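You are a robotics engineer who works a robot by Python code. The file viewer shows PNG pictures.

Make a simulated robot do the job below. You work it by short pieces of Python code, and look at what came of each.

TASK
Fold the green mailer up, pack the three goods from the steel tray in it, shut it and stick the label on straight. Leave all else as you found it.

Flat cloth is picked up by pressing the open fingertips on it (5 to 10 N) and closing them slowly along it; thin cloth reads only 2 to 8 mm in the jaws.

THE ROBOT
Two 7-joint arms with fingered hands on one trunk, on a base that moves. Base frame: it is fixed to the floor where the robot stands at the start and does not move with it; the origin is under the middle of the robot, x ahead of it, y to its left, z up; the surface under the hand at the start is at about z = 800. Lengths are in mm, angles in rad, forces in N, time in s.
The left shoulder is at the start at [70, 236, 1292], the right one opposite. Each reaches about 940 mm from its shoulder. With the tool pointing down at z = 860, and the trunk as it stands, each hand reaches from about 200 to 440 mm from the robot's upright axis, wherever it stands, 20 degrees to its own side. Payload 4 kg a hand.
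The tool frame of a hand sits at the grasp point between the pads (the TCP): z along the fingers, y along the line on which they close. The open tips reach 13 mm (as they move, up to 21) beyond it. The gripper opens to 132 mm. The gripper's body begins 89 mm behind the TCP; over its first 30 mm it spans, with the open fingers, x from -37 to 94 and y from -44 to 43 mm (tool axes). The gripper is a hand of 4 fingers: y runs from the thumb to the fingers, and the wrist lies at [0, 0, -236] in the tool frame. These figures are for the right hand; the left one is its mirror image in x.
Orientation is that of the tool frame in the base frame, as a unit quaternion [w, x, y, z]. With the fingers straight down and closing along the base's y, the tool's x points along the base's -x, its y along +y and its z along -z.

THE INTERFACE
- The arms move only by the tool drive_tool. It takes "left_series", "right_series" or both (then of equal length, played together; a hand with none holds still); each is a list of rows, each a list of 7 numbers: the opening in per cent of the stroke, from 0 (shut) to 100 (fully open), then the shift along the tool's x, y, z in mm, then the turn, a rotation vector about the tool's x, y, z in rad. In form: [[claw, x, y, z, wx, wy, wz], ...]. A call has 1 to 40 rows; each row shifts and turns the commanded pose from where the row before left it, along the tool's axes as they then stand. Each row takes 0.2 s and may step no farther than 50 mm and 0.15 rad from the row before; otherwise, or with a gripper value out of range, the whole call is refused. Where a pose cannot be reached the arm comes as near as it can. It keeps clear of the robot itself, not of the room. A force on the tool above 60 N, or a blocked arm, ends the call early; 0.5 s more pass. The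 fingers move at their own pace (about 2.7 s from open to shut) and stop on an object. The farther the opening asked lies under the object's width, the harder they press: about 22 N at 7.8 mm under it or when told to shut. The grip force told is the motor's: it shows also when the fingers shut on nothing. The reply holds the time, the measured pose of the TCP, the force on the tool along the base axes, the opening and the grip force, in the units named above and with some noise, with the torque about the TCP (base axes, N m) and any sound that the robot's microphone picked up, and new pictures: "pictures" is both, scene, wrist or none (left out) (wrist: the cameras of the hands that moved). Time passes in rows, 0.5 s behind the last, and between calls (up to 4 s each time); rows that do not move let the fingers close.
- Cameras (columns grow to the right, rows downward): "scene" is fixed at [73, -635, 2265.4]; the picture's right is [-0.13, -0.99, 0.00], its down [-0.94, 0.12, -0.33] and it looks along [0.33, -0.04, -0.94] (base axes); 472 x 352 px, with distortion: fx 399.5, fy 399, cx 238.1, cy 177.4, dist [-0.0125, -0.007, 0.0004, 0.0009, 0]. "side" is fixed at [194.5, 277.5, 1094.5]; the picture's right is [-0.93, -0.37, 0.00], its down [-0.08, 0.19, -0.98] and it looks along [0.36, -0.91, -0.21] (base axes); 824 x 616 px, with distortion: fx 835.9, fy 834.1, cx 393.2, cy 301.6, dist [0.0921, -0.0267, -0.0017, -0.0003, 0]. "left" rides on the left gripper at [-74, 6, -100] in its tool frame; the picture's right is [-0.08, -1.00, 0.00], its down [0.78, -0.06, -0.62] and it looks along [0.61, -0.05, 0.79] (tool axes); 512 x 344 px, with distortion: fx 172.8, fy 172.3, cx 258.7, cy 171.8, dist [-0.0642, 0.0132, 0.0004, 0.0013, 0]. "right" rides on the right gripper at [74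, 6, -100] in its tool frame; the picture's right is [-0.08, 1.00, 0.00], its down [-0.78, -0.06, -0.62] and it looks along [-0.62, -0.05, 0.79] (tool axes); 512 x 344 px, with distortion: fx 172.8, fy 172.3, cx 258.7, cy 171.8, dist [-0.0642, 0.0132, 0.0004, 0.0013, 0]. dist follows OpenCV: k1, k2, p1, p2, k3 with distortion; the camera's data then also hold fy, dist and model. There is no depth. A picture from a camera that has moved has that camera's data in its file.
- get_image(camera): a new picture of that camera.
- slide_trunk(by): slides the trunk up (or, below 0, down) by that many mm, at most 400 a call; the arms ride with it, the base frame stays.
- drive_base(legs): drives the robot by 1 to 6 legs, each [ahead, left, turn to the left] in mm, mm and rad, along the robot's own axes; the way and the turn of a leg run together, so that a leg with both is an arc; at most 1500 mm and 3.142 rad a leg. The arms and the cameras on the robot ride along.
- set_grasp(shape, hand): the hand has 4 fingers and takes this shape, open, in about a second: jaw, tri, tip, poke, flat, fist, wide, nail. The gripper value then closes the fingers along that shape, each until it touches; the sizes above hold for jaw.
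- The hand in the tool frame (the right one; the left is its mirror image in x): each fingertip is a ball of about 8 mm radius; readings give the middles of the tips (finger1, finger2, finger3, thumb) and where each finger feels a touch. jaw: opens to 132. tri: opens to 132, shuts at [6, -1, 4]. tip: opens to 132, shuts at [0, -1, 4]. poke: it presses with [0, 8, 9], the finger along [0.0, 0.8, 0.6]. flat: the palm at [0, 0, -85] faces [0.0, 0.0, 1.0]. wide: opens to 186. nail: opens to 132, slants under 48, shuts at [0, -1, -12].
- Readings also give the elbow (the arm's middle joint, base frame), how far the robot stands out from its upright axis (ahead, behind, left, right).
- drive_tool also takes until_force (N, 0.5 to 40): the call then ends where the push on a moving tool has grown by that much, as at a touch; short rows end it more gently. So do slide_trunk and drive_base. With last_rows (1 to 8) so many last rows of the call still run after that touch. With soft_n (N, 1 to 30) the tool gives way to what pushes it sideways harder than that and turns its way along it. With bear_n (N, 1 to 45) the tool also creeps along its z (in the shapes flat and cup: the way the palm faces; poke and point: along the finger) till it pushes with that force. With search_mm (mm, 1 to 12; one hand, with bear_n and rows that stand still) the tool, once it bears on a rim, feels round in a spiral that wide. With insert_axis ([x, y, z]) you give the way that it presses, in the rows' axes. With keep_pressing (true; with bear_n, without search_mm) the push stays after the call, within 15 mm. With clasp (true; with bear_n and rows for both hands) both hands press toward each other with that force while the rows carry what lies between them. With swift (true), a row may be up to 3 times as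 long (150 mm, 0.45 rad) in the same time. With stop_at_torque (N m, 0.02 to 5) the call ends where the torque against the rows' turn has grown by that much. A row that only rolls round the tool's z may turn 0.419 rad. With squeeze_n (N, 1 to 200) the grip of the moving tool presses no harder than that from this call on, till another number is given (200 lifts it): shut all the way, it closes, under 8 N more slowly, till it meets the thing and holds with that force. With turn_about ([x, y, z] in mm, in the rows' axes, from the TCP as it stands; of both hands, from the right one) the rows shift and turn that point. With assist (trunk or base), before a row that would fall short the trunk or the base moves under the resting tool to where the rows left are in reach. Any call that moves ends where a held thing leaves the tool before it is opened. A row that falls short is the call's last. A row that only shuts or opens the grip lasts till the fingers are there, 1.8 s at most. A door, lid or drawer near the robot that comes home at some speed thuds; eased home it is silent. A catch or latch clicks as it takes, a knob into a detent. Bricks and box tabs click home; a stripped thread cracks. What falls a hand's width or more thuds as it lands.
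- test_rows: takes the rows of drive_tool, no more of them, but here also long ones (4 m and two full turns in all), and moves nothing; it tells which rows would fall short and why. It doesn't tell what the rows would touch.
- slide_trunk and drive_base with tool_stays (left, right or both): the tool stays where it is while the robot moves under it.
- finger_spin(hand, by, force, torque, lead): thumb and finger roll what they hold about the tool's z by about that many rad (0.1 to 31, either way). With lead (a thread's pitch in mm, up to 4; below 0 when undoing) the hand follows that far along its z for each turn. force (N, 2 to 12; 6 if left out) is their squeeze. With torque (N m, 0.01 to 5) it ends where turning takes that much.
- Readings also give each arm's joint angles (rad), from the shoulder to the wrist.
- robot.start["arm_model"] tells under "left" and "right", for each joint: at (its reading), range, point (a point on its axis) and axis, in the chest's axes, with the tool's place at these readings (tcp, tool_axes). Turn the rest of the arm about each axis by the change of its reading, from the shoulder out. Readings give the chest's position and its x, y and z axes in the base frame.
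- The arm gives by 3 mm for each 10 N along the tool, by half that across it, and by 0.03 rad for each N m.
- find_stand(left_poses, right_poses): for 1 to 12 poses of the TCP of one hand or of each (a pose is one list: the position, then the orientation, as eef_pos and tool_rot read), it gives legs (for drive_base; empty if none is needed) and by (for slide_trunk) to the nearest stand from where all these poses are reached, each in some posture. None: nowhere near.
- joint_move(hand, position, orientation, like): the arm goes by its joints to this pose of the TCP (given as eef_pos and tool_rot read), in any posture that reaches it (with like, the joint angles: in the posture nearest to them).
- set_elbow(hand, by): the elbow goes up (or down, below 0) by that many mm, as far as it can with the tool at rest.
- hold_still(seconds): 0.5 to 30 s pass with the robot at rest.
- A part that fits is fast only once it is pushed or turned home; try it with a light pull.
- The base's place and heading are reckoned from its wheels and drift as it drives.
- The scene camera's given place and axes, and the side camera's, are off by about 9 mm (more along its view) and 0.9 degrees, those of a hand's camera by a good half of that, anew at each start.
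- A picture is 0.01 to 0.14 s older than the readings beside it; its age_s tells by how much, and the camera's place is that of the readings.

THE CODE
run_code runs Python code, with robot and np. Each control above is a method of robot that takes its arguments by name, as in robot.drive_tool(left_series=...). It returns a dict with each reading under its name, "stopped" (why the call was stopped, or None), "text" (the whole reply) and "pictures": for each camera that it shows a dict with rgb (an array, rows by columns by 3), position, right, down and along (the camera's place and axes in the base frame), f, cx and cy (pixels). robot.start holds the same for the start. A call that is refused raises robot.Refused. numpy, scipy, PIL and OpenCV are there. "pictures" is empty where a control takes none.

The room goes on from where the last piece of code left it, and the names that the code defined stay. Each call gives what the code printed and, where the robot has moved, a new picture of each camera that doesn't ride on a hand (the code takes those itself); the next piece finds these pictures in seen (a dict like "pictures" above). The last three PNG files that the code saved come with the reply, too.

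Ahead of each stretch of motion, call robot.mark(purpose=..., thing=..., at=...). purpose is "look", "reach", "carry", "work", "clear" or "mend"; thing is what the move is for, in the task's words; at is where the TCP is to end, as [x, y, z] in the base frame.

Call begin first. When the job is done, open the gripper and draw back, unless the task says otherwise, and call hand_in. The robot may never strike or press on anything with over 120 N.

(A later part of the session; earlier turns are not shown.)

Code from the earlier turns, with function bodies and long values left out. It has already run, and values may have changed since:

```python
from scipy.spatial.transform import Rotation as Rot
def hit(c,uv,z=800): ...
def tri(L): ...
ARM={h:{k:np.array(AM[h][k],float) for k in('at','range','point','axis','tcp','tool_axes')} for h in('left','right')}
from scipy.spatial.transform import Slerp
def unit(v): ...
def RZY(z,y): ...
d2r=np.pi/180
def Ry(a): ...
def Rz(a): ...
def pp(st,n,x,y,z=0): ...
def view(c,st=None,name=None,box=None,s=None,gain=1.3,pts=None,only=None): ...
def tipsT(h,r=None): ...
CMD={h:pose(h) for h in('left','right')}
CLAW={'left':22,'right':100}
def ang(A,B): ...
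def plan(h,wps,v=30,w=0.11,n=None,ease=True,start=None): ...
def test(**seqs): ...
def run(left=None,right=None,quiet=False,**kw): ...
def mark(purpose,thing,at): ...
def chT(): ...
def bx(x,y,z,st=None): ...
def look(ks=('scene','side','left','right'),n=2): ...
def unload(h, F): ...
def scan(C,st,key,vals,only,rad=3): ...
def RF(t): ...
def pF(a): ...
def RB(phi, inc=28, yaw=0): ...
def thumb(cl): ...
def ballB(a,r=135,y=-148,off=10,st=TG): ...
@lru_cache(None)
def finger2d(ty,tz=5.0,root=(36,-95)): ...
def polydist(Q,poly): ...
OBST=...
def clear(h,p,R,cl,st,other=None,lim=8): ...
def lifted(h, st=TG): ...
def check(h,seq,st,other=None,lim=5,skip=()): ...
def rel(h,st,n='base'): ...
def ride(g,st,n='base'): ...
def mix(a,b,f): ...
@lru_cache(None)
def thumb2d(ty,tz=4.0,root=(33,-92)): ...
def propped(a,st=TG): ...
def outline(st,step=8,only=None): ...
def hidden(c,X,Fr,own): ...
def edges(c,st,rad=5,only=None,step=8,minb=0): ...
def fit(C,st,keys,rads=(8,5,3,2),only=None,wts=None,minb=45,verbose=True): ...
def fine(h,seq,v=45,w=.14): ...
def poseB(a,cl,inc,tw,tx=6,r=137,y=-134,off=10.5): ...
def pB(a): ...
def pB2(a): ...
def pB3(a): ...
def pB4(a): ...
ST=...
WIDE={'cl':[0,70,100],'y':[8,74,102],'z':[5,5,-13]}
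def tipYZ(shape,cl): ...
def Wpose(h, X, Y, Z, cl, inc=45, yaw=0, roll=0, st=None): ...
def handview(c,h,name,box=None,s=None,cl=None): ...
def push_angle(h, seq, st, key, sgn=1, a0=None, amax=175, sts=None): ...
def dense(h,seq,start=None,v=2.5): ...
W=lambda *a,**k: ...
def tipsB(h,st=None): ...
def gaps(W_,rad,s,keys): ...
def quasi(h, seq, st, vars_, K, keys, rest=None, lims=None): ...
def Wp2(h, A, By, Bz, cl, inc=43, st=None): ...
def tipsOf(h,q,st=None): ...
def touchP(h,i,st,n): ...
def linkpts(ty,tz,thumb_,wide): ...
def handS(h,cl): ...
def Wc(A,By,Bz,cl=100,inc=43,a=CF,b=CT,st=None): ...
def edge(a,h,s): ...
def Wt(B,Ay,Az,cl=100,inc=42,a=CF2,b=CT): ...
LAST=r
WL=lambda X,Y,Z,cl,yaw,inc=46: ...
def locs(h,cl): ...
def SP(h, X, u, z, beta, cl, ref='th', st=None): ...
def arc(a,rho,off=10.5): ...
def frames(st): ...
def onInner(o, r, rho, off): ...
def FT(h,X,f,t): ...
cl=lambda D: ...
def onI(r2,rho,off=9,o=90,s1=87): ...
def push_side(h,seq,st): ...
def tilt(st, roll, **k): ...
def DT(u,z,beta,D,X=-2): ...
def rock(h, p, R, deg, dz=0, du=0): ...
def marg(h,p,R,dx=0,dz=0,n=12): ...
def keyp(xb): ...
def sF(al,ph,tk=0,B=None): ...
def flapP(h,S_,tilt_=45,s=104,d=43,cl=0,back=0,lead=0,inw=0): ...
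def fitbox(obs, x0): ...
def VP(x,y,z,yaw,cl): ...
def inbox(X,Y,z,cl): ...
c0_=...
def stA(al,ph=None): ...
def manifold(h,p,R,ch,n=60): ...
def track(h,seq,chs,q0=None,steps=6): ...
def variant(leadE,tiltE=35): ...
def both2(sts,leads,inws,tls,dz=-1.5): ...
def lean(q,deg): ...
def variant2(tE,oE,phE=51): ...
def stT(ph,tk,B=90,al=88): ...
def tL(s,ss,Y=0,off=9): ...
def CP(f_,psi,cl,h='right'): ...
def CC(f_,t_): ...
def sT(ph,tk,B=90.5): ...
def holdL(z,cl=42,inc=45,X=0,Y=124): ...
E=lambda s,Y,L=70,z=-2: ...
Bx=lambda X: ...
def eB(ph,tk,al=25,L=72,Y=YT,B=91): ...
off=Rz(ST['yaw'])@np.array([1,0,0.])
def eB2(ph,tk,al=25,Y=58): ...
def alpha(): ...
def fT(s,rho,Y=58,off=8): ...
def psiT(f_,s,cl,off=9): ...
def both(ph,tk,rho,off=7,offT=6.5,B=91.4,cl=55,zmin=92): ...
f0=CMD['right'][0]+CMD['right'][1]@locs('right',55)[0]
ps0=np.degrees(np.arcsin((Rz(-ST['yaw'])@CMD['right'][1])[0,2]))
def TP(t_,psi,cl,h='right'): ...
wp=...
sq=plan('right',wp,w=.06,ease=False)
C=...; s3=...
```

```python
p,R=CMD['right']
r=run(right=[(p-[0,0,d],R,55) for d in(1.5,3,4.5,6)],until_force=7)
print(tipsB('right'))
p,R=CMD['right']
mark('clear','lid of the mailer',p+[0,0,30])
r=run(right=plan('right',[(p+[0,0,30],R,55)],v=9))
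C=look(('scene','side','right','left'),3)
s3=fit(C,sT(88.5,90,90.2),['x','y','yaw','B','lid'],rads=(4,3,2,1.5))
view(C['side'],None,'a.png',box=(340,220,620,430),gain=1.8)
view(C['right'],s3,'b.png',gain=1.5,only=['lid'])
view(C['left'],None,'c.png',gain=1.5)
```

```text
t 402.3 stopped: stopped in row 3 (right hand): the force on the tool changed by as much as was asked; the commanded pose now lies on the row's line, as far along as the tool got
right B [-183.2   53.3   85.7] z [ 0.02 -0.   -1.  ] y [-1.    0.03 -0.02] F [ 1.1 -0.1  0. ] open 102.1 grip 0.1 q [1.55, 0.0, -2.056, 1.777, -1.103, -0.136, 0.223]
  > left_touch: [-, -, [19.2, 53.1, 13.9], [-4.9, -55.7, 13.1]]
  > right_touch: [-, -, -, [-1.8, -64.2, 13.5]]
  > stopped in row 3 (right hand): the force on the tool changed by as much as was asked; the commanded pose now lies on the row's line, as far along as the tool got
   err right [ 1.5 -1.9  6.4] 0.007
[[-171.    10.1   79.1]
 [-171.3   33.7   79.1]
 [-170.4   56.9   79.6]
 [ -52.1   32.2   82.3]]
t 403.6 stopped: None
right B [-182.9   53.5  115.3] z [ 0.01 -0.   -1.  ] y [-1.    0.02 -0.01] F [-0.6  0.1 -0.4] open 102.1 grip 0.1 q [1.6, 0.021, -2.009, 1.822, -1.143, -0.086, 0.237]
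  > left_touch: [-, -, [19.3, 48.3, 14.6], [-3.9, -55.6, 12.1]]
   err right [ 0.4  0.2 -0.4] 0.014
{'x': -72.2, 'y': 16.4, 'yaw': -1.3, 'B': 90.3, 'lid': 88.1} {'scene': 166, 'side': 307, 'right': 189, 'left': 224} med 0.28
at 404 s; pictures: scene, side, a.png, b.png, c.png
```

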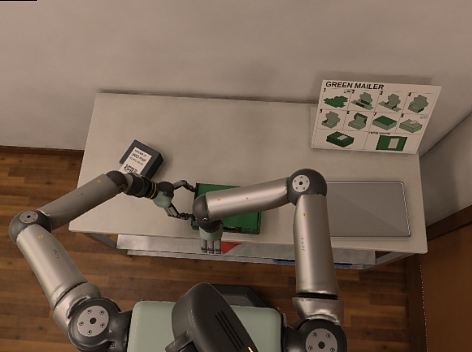

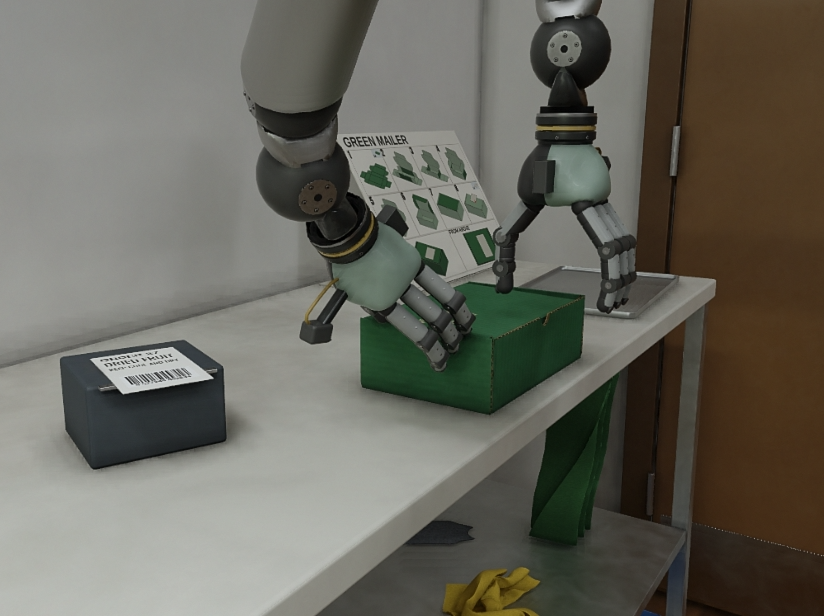

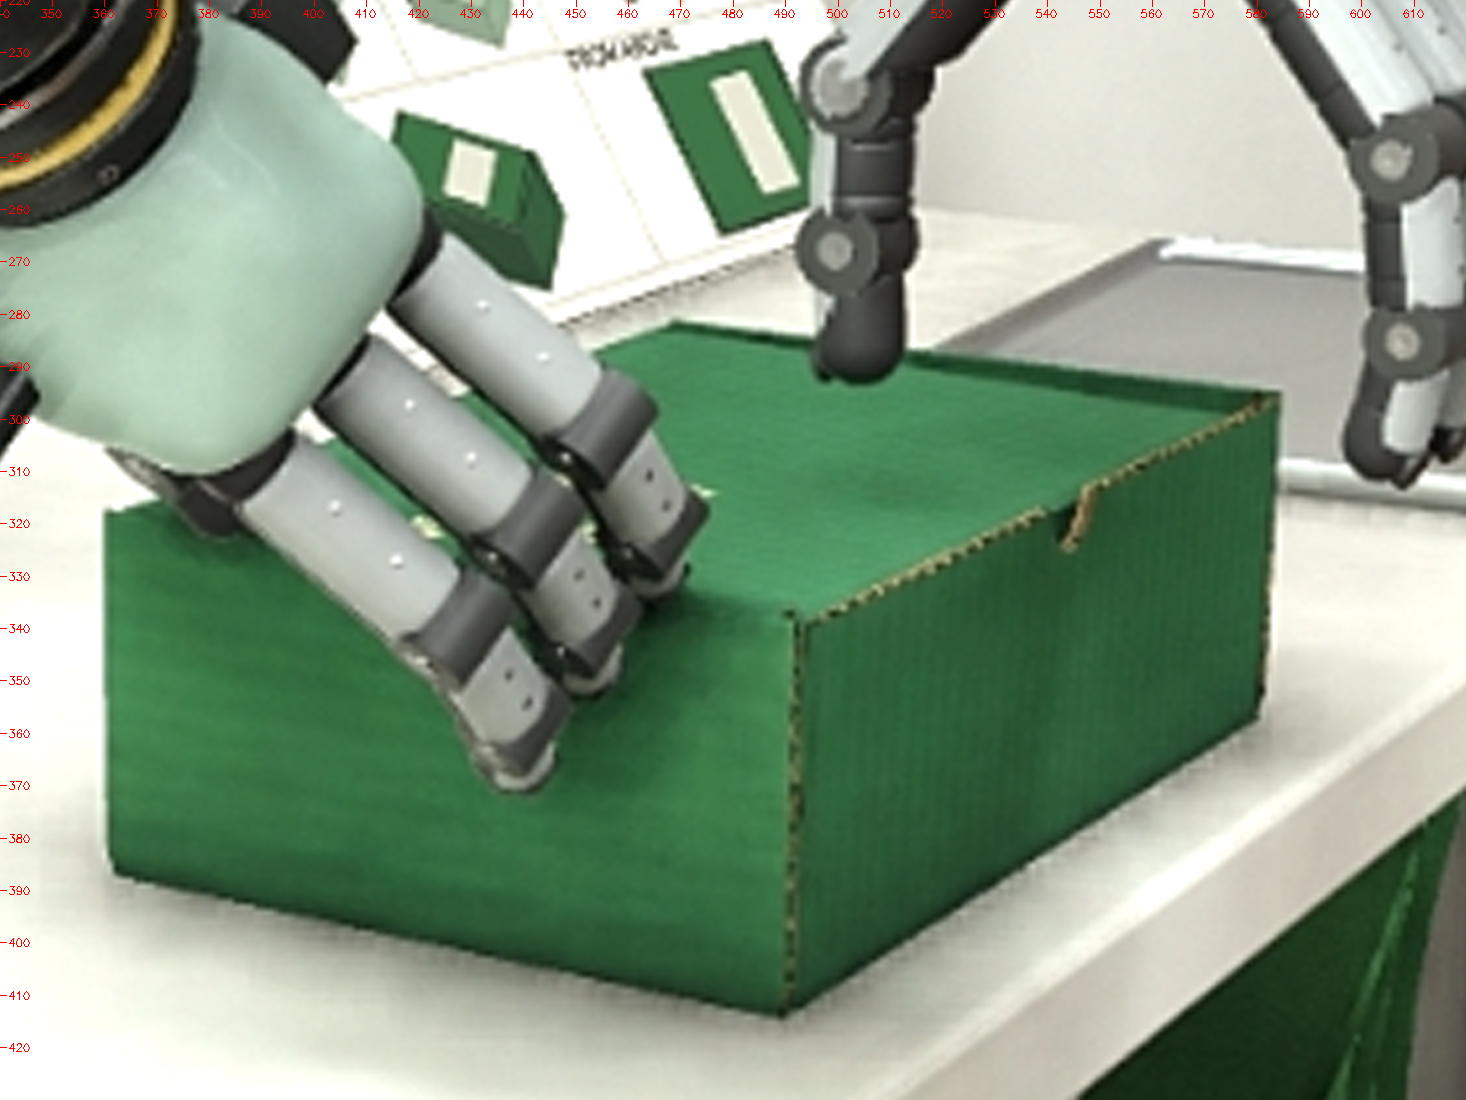

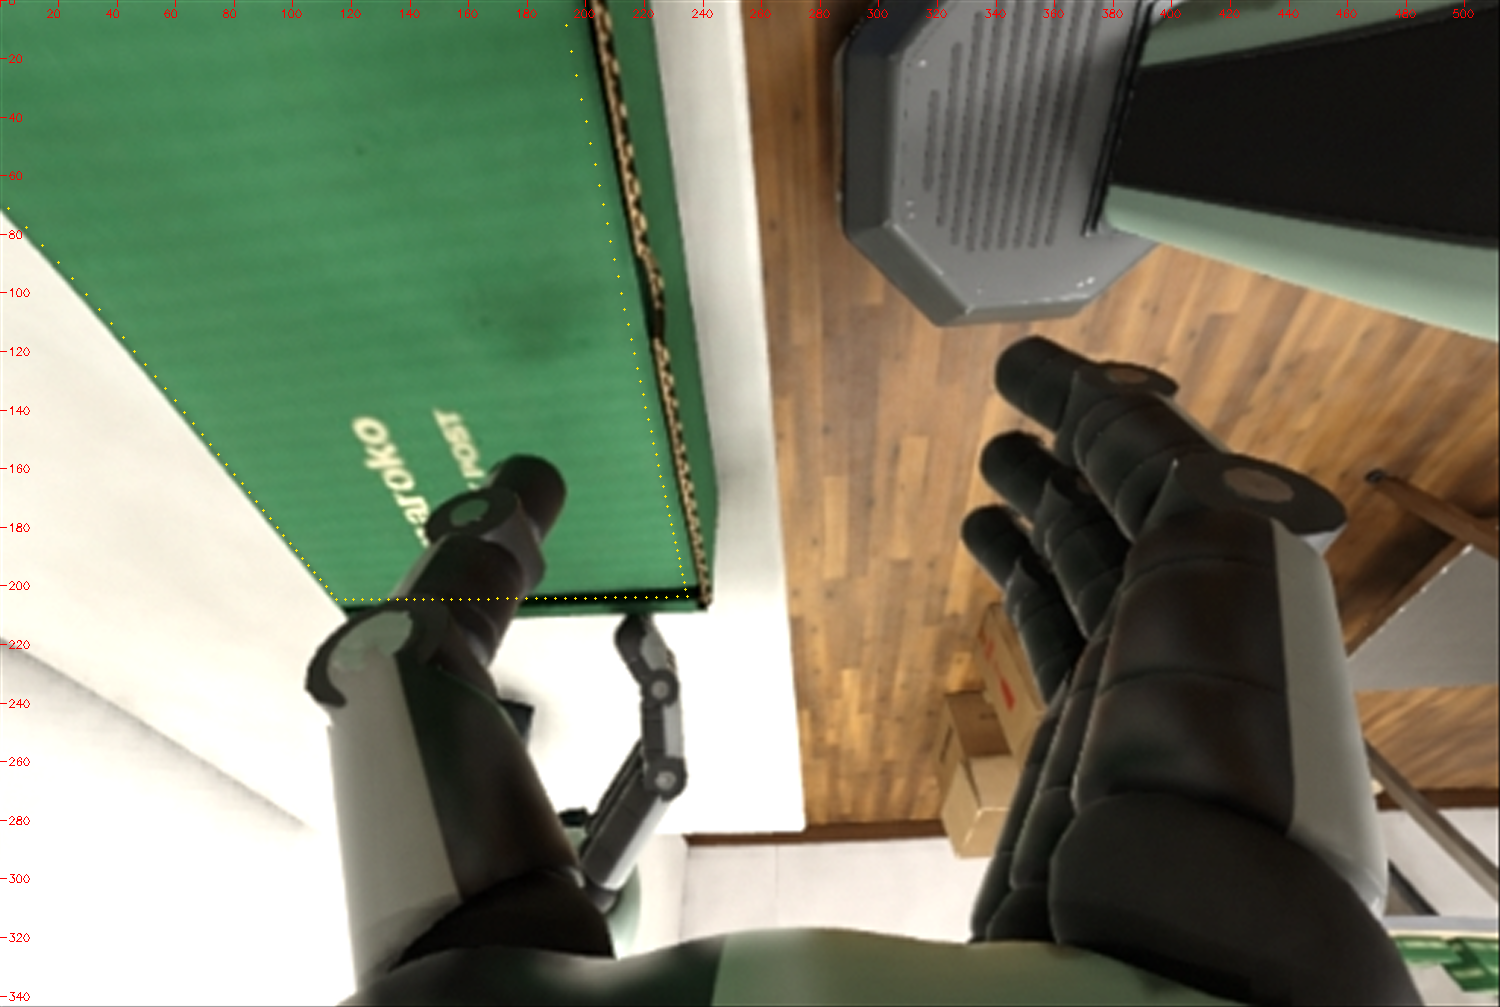

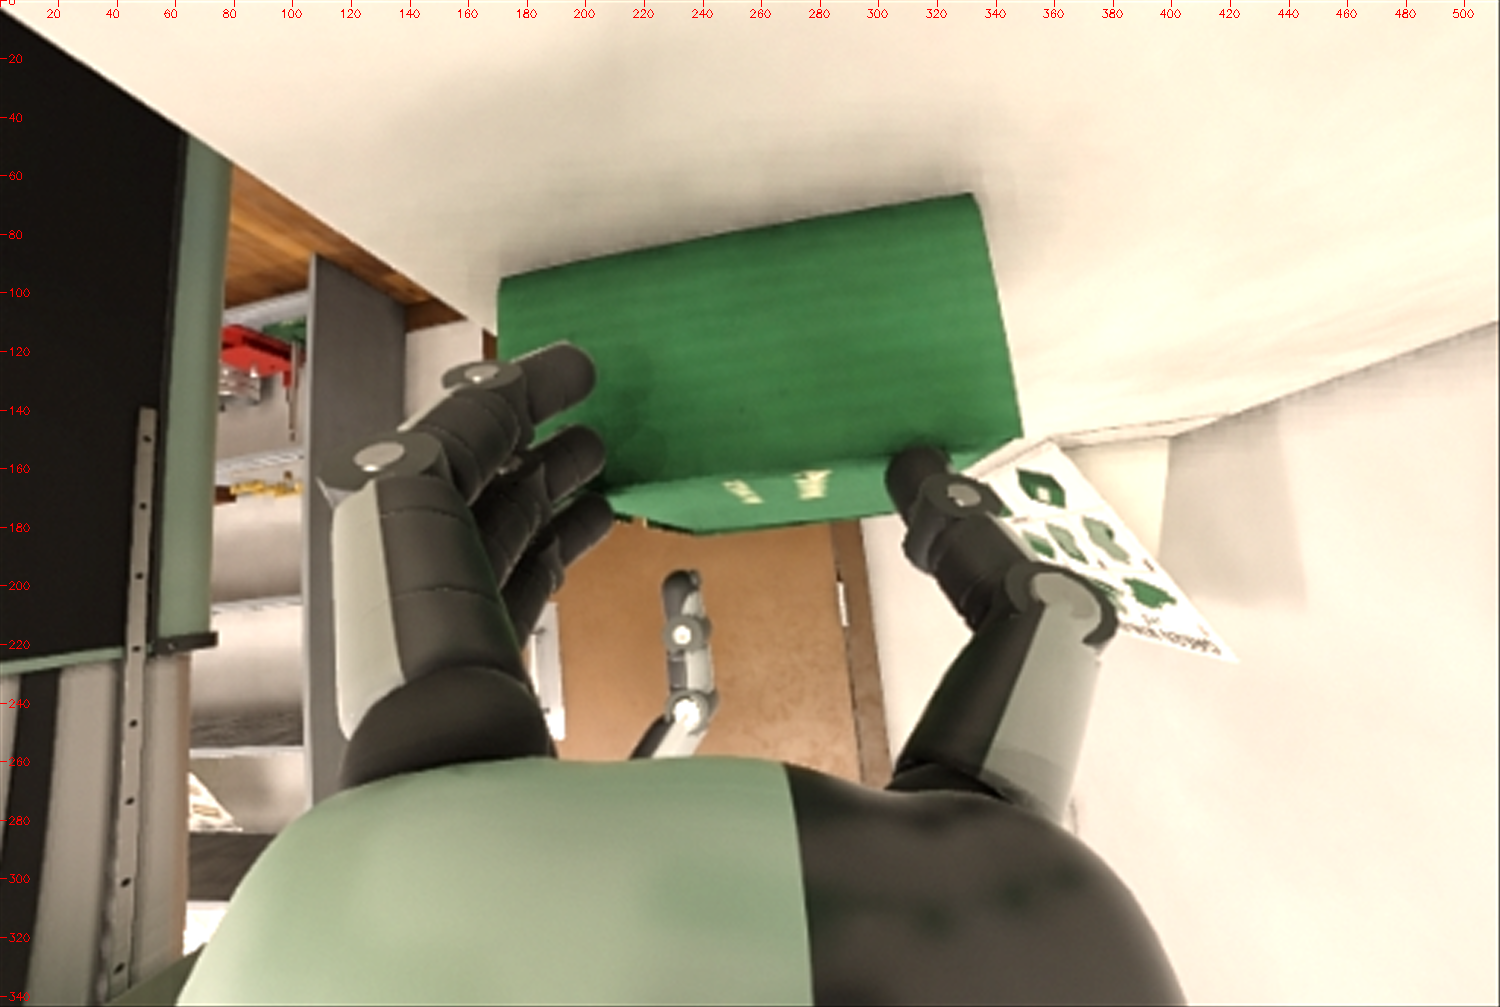

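```python
ST.update(x=s3['x'],y=s3['y'],yaw=s3['yaw'],B=90.3,lid=90.9,tuck=89,dL=89,dR=89)
C=look(('scene','side'),8)
view(C['side'],None,'a.png',box=(50,330,240,480),gain=1.1)
view(C['scene'],None,'b.png',box=(105,130,175,195),gain=1.1)
view(c0_,None,'c.png',box=(105,130,175,195),gain=1.1)
print(OBST); print(C['side']['position'],C['scene']['position'])
```

```text
{'table': ([(-185, -722), (-185, 608), (412, 608), (412, -722)], -32, -2), 'tray': ([(67, -320), (86, -655), (-130, -668), (-152, -332)], -2, 10), 'disp': ([(25, 330), (115, 286), (170, 385), (75, 432)], -2, 86), 'card': ([(205, -290), (205, -715), (400, -715), (400, -290)], -2, 260), 'wall': ([(425, -900), (425, 900), (600, 900), (600, -900)], -100, 1500)}
[-492.99  866.92  292.63] [-446.89  -60.05 1477.58]
at 404 s; pictures: a.png, b.png, c.png
```

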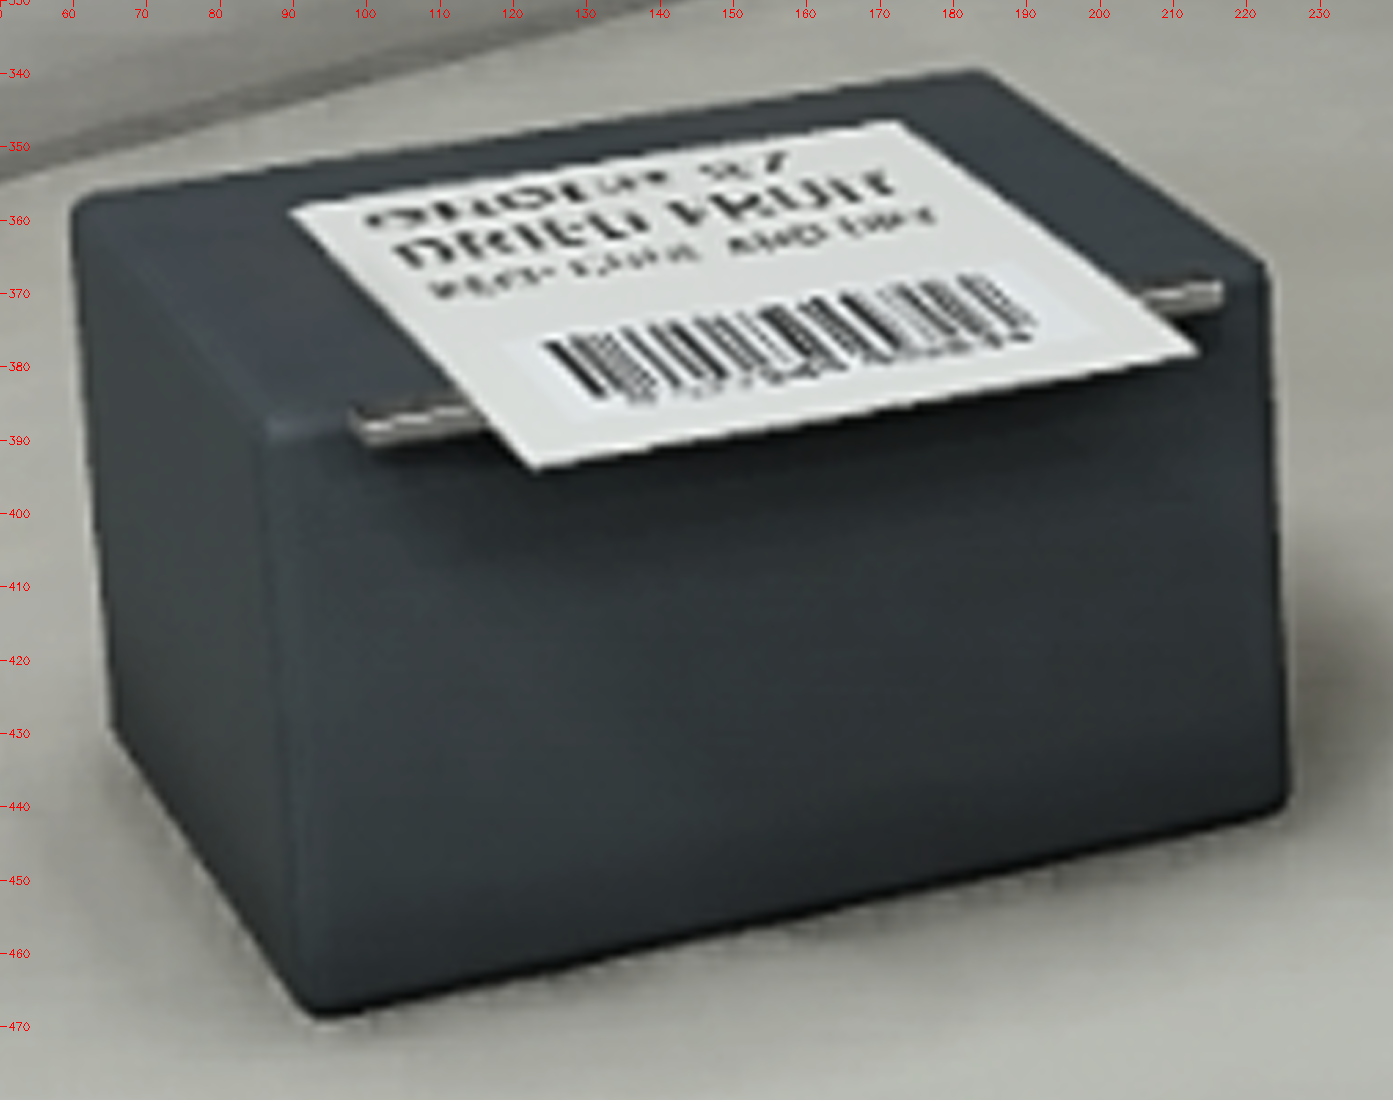

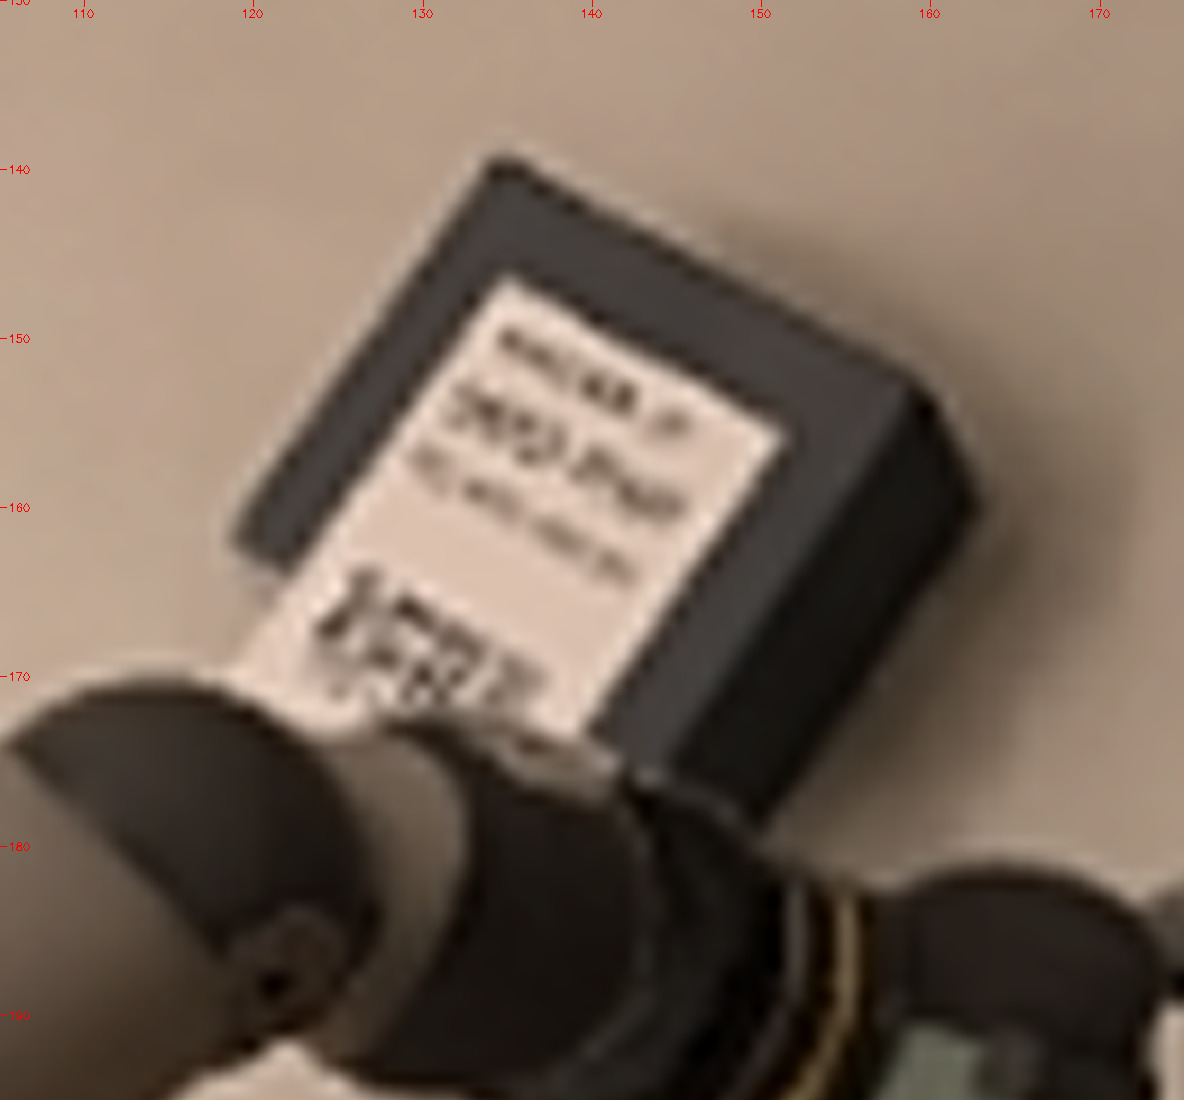

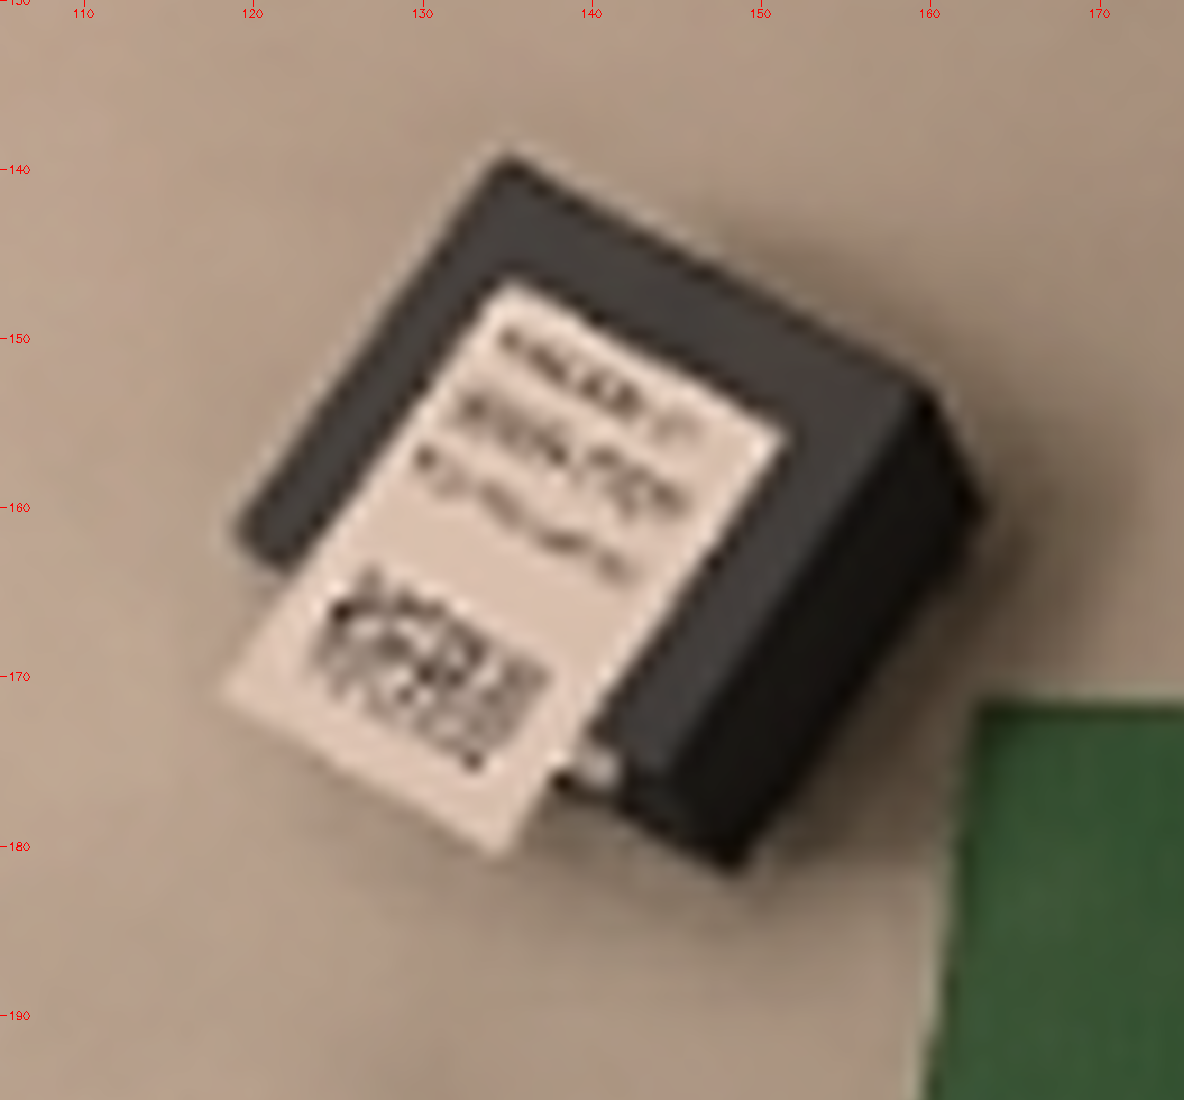

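```python
sd=C['side']; sc=C['scene']
cs={'FL':((89.3,358.8),(135.1,146.2)),'FR':((172.6,346.3),(151.7,155.4)),'NL':((123.3,394.5),(117.9,171.1)),'NR':((214.3,378.0),(134.7,180.9))}
LB={}
for k,(a,b) in cs.items():
    X,e=tri([(sd,np.array(a)),(sc,np.array(b))]); LB[k]=X; print(k,X.round(1),e)
print('w',np.linalg.norm(LB['FL']-LB['FR']),np.linalg.norm(LB['NL']-LB['NR']),'l',np.linalg.norm(LB['FL']-LB['NL']),np.linalg.norm(LB['FR']-LB['NR']))
u=unit(LB['FL']+LB['FR']-LB['NL']-LB['NR']); print(u,np.degrees(np.arctan2(u[1],u[0])))
for k,(a,b) in {'dFL':((60,357),(134.7,138.8)),'dFR':((184,338.5),(160,152.5)),'dNL':((88,389),(118.3,162.5)),'barR':((216.5,370),(141.5,176))}.items():
    X,e=tri([(sd,np.array(a)),(sc,np.array(b))]); print(k,X.round(1),e)
print(hit(sd,[(93,469.5),(226.5,440),(65,430)],-2).round(1))
print(hit(sd,[(99,387.5),(216.5,369)],LB['NL'][2]-1).round(1))
```

```text
FL [143.1 385.1  71.7] [[-1.0, -0.4], [0.2, 0.2]]
FR [109.  316.2  72.1] [[-0.5, -0.2], [0.1, 0.1]]
NL [ 38.3 435.4  70.7] [[-1.0, -0.4], [0.1, 0.2]]
NR [  4.2 366.8  71.2] [[0.4, 0.1], [-0.1, -0.1]]
w 76.88392794815508 76.6332875988079 l 116.19107892316502 116.35716649980596
[ 0.9  -0.43  0.01] -25.72455036535855
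dFL [174.9 391.9  70.1] [[-0.8, -0.3], [0.1, 0.2]]
dFR [123.6 286.7  70.9] [[-0.1, -0.0], [0.0, 0.0]]
dNL [ 73.7 440.3  70.2] [[-0.1, -0.0], [0.0, 0.0]]
barR [ 24.8 344.1  69.3] [[-0.6, -0.2], [0.1, 0.1]]
[[ 76.8 438.9  -2. ]
 [ 27.1 332.2  -2. ]
 [174.4 392.7  -2. ]]
[[ 70.6 432.   69.7]
 [ 25.2 342.9  69.7]]
at 404 s; pictures: none, as the robot has not moved
```

```python
print(WIDE)
for cl in(0,10,18,30):
    fy,fz=tipYZ('wide',cl); print(cl,linkpts(fy,fz,False,True).round(0).tolist(),linkpts(fy+1,fz-1,True,True).round(0).tolist())
print(LAST['left_joint angles'],[a['range'] for a in robot.start['arm_model']['left']['joints']] if 'joints' in robot.start['arm_model']['left'] else robot.start['arm_model']['left'].keys())
```

```text
{'cl': [0, 54, 70, 85, 100], 'y': [8, 58.4, 73, 87, 101], 'z': [5, 5, 4, -2, -11.5]}
0 [[36.0, -95.0], [35.0, -43.0], [24.0, -10.0], [8.0, 5.0]] [[33.0, -92.0], [40.0, -40.0], [21.0, -12.0], [9.0, 4.0]]
10 [[36.0, -95.0], [42.0, -43.0], [34.0, -10.0], [17.0, 5.0]] [[33.0, -92.0], [47.0, -41.0], [30.0, -13.0], [18.0, 4.0]]
18 [[36.0, -95.0], [47.0, -44.0], [41.0, -10.0], [25.0, 5.0]] [[33.0, -92.0], [52.0, -43.0], [36.0, -13.0], [26.0, 4.0]]
30 [[36.0, -95.0], [53.0, -45.0], [51.0, -11.0], [36.0, 5.0]] [[33.0, -92.0], [58.0, -45.0], [45.0, -14.0], [37.0, 4.0]]
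[1.244, 0.887, -1.873, 1.576, -0.536, 0.438, -1.126] dict_keys(['at', 'range', 'point', 'axis', 'slides', 'tcp', 'tool_axes'])
at 404 s; pictures: none, as the robot has not moved
```

```python
LN=(LB['NL']+LB['NR'])/2; LN[2]=71.2; lyaw=-25.8
def HL(pin,yaw,inc,cl,sg=1):
    R0=Rz(yaw)@Ry(inc); R=RZY(R0[:,0],sg*R0[:,2]); return (np.asarray(pin)-R@np.array([0,-.5,4.5]),R,cl)
uL=Rz(lyaw)[:,0]
print(ARM['left']['range'])
for sg in(1,-1):
  for inc in(5,12):
    pin=LN+uL*11
    p0,R0=CMD['left']
    pre=HL(pin-uL*55+[0,0,8],lyaw,inc,20,sg); mid=(np.array([-85,290,135.]),Slerp([0,1],Rot.from_matrix([R0,pre[1]]))(.55).as_matrix(),25)
    wp=[(p0+[0,22,22],R0,40),mid,pre,HL(pin,lyaw,inc,20,sg),HL(pin+[-20,0,60],lyaw,15,0,sg),HL(bx(-47,-18,150),ST['yaw'],20,0,sg),HL(bx(-47,-18,111),ST['yaw'],20,0,sg)]
    sq=plan('left',wp,v=40,w=.12)
    o=track('left',sq,[chT()]*len(sq))
    print(sg,inc,len(sq),'rot',round(ang(R0,pre[1]),2),'maxerr',o[:,7].max().round(1),'min margin',o[:,9].min().round(2),o[:,9].argmin(),'elbow z min',o[:,12].min().round(0))
    print(o[[len(sq)//2,-1],:7].round(2),o[[len(sq)//2,-1],10:].round(0))
    test(left=sq[:40])
```

```text
[[-1.15  2.97]
 [-0.4   2.57]
 [-2.57  2.57]
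 [ 0.03  2.51]
 [-1.47  1.47]
 [-2.01  2.01]
 [-3.    3.  ]]
1 5 45 rot 2.52 maxerr 0.1 min margin 0.37 36 elbow z min 216.0
[[-0.16  0.99 -0.53  1.34  0.25  0.82  0.62]
 [-0.31  0.02 -0.96  1.83  0.96 -0.2  -0.21]] [[-511.  533.  346. -311.  539.  147.]
 [-589.  231.  217. -423.    3.  206.]]
40 rows: every row is in reach
1 12 45 rot 2.55 maxerr 0.1 min margin 0.38 36 elbow z min 215.0
[[-0.12  1.12 -0.68  1.45  0.34  0.66  0.71]
 [-0.31  0.02 -0.96  1.83  0.96 -0.2  -0.21]] [[-501.  556.  381. -312.  542.  172.]
 [-589.  231.  217. -423.    3.  206.]]
40 rows: every row is in reach
-1 5 34 rot 1.41 maxerr 25.9 min margin 0.02 27 elbow z min 216.0
[[ 0.28  1.07 -1.16  1.35  0.58  0.38 -1.99]
 [ 0.21  0.23 -1.58  1.71  1.45 -0.53 -2.98]] [[-438.  543.  370. -263.  507.  153.]
 [-430.  301.  216. -417.   25.  161.]]
34 rows: left hand would fall short: row 29, 30, 31, 32 (row 29: joint 5, 7 at its end (1 is at the shoulder); short by 22.0 mm and 0.017 rad; another posture of the arm reaches the last pose; with assist the robot looks for a place from which the rows are in reach)
-1 12 33 rot 1.31 maxerr 25.9 min margin 0.02 26 elbow z min 216.0
[[ 0.35  1.11 -1.23  1.4   0.53  0.31 -1.98]
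 [ 0.21  0.23 -1.58  1.71  1.45 -0.53 -2.98]] [[-433.  551.  386. -257.  509.  169.]
 [-430.  301.  216. -417.   25.  161.]]
33 rows: left hand would fall short: row 28, 29, 30, 31, 32, 33 (row 28: joint 5, 7 at its end (1 is at the shoulder); short by 22.0 mm and 0.035 rad; another posture of the arm reaches the last pose; with assist the robot looks for a place from which the rows are in reach)
at 404 s; pictures: scene, side
```

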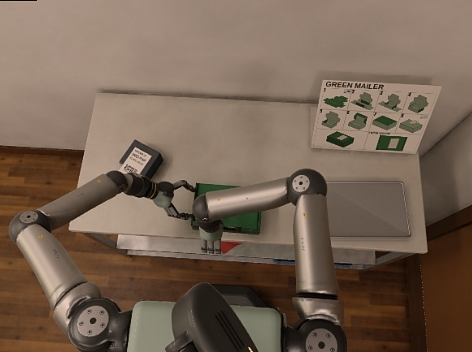

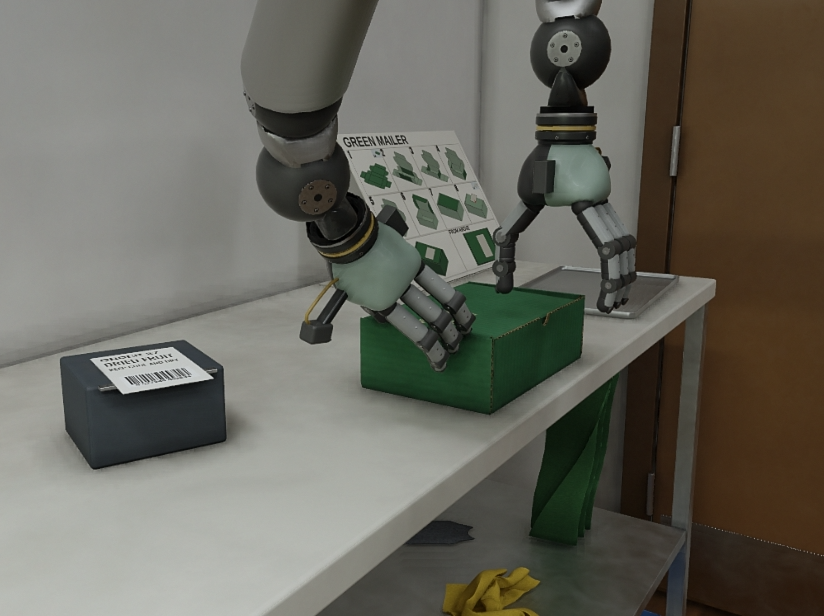

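```python
OBST['disp']=([(24,333),(124,284),(177,394),(76,443)],-2,71)
pin=LN+uL*11; p0,R0=CMD['left']
pre=HL(pin-uL*38+[0,0,4],lyaw,6,20); sl=Slerp([0,1],Rot.from_matrix([R0,pre[1]]))
wp=[(p0+[0,20,24],sl(.02).as_matrix(),40),(np.array([-80,245,130.]),sl(.3).as_matrix(),30),(np.array([-72,350,120.]),sl(.68).as_matrix(),22),(pre[0]-uL*30+[0,-2,14],sl(.95).as_matrix(),20),pre+(14,)]
sqL=plan('left',wp,v=35,w=.115)
check('left',dense('left',sqL,v=5)[5:],ST,other=(*CMD['right'],CLAW['right']),lim=40,skip=('-eB','-eF','-iL','-dL','-sL'))
o=track('left',sqL,[chT()]*len(sqL)); print(len(sqL),o[:,9].min().round(2),o[::4,10:].round(0))
# right: waiting pose above the lid's far end
qR=CP(bx(48,-18,165),10,70)
sqR=plan('right',[(CMD['right'][0]+[20,-8,25],None,None),qR],n=len(sqL))
check('right',sqR,ST,other=sqL,lim=40)
print(tipsOf('right',qR))
test(left=sqL,right=sqR)
o=track('right',sqR,[chT()]*len(sqR)); print(o[:,9].min().round(2),o[-1].round(2))
qP=HL(bx(-47,-18,111),ST['yaw'],20,0)
for psi,cl in[(10,70),(5,80),(20,50),(-10,70)]:
    q=CP(bx(46,-18,88),psi,cl); print(psi,cl,tipsOf('right',q),{k:v for k,v in clear('right',*q,ST,other=qP,lim=50).items() if 'HAND' in k or k[:2]=='th'})
```

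```text
left clearances {'thm-table': (19.5, 136), 'thp-table': (23.7, 136), 'thtip-oL': (26.2, 0), 'f3tip-oL': (26.8, 0), 'f2tip-oL': (30.1, 0), 'f3d-oL': (30.1, 0), 'thd-oL': (31.0, 0), 'thd-table': (31.7, 136), 'f2d-oL': (33.4, 0), 'thtip-lid': (35.9, 0), 'f3tip-lid': (36.9, 0), 'f3tip-F': (38.9, 0), 'f3d-F': (39.8, 0)}
29 0.77 [[-287.  515.  466.  -87.  373.  328.]
 [-330.  540.  452. -106.  432.  321.]
 [-374.  556.  437. -147.  482.  288.]
 [-420.  562.  414. -204.  524.  237.]
 [-468.  557.  385. -265.  543.  190.]
 [-503.  542.  358. -301.  551.  162.]
 [-517.  525.  335. -306.  541.  148.]
 [-507.  508.  315. -287.  516.  139.]]
right clearances {'thtip-lid': (34.6, 0), 'thd-lid': (39.5, 0)}
{'f1tip': [48.0, -41.0, 165.0], 'f2tip': [48.0, -18.0, 165.0], 'f3tip': [48.0, 5.0, 165.0], 'thtip': [193.0, -18.0, 192.0], 'cam': [95.0, -70.0, 284.0]}
29 rows: every row is in reach
0.39 [   1.73    0.11   -2.07    1.34   -1.08    0.1    -0.28    0.      0.      0.39 -150.51 -223.66  597.19  -15.19   -0.84  489.98]
10 70 {'f1tip': [46.0, -41.0, 88.0], 'f2tip': [46.0, -18.0, 88.0], 'f3tip': [46.0, 5.0, 88.0], 'thtip': [191.0, -18.0, 115.0], 'cam': [93.0, -70.0, 207.0]} {}
5 80 {'f1tip': [46.0, -41.0, 88.0], 'f2tip': [46.0, -18.0, 88.0], 'f3tip': [46.0, 5.0, 88.0], 'thtip': [211.0, -18.0, 104.0], 'cam': [113.0, -70.0, 199.0]} {}
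20 50 {'f1tip': [46.0, -41.0, 88.0], 'f2tip': [46.0, -18.0, 88.0], 'f3tip': [46.0, 5.0, 88.0], 'thtip': [149.0, -18.0, 127.0], 'cam': [54.0, -70.0, 208.0]} {'f1m-HAND': 49.8, 'f2m-HAND': 49.8, 'f3m-HAND': 49.8}
-10 70 {'f1tip': [46.0, -41.0, 88.0], 'f2tip': [46.0, -18.0, 88.0], 'f3tip': [46.0, 5.0, 88.0], 'thtip': [191.0, -18.0, 63.0], 'cam': [131.0, -70.0, 184.0]} {}
at 404 s; pictures: scene, side
```

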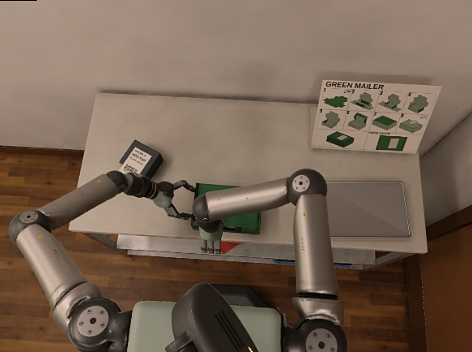

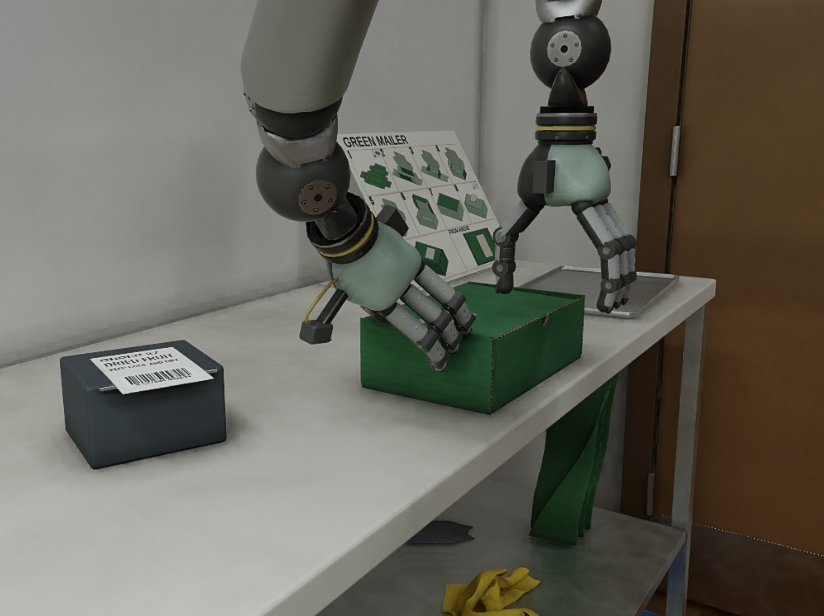

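```python
mark('reach','label',pre[0]); r=run(left=sqL)
C=look(('scene','side','left','right'),3)
Lp=np.array([LB[k] for k in('FL','FR','NR','NL')])
view(C['left'],None,'a.png',gain=1.2,pts=np.r_[Lp,tipsT('left')])
view(C['side'],None,'b.png',box=(40,270,340,500),gain=1.3,pts=np.r_[Lp,tipsT('left')])
view(C['scene'],None,'c.png',box=(80,120,280,260),gain=1.2,pts=np.r_[Lp,tipsT('left')])
```

```text
t 409.9 stopped: None
left B [ -5.  414.5  77.2] z [ 0.89 -0.43 -0.11] y [ 0.1  -0.04  0.99] F [-0.8  0.7  0.2] open 37.5 grip 0.1 q [0.005, 0.976, -0.771, 1.297, 0.464, 0.56, 1.031]
   err left [ 2.1 -0.3  1.1] 0.012
at 410 s; pictures: scene, side, a.png, b.png, c.png
```

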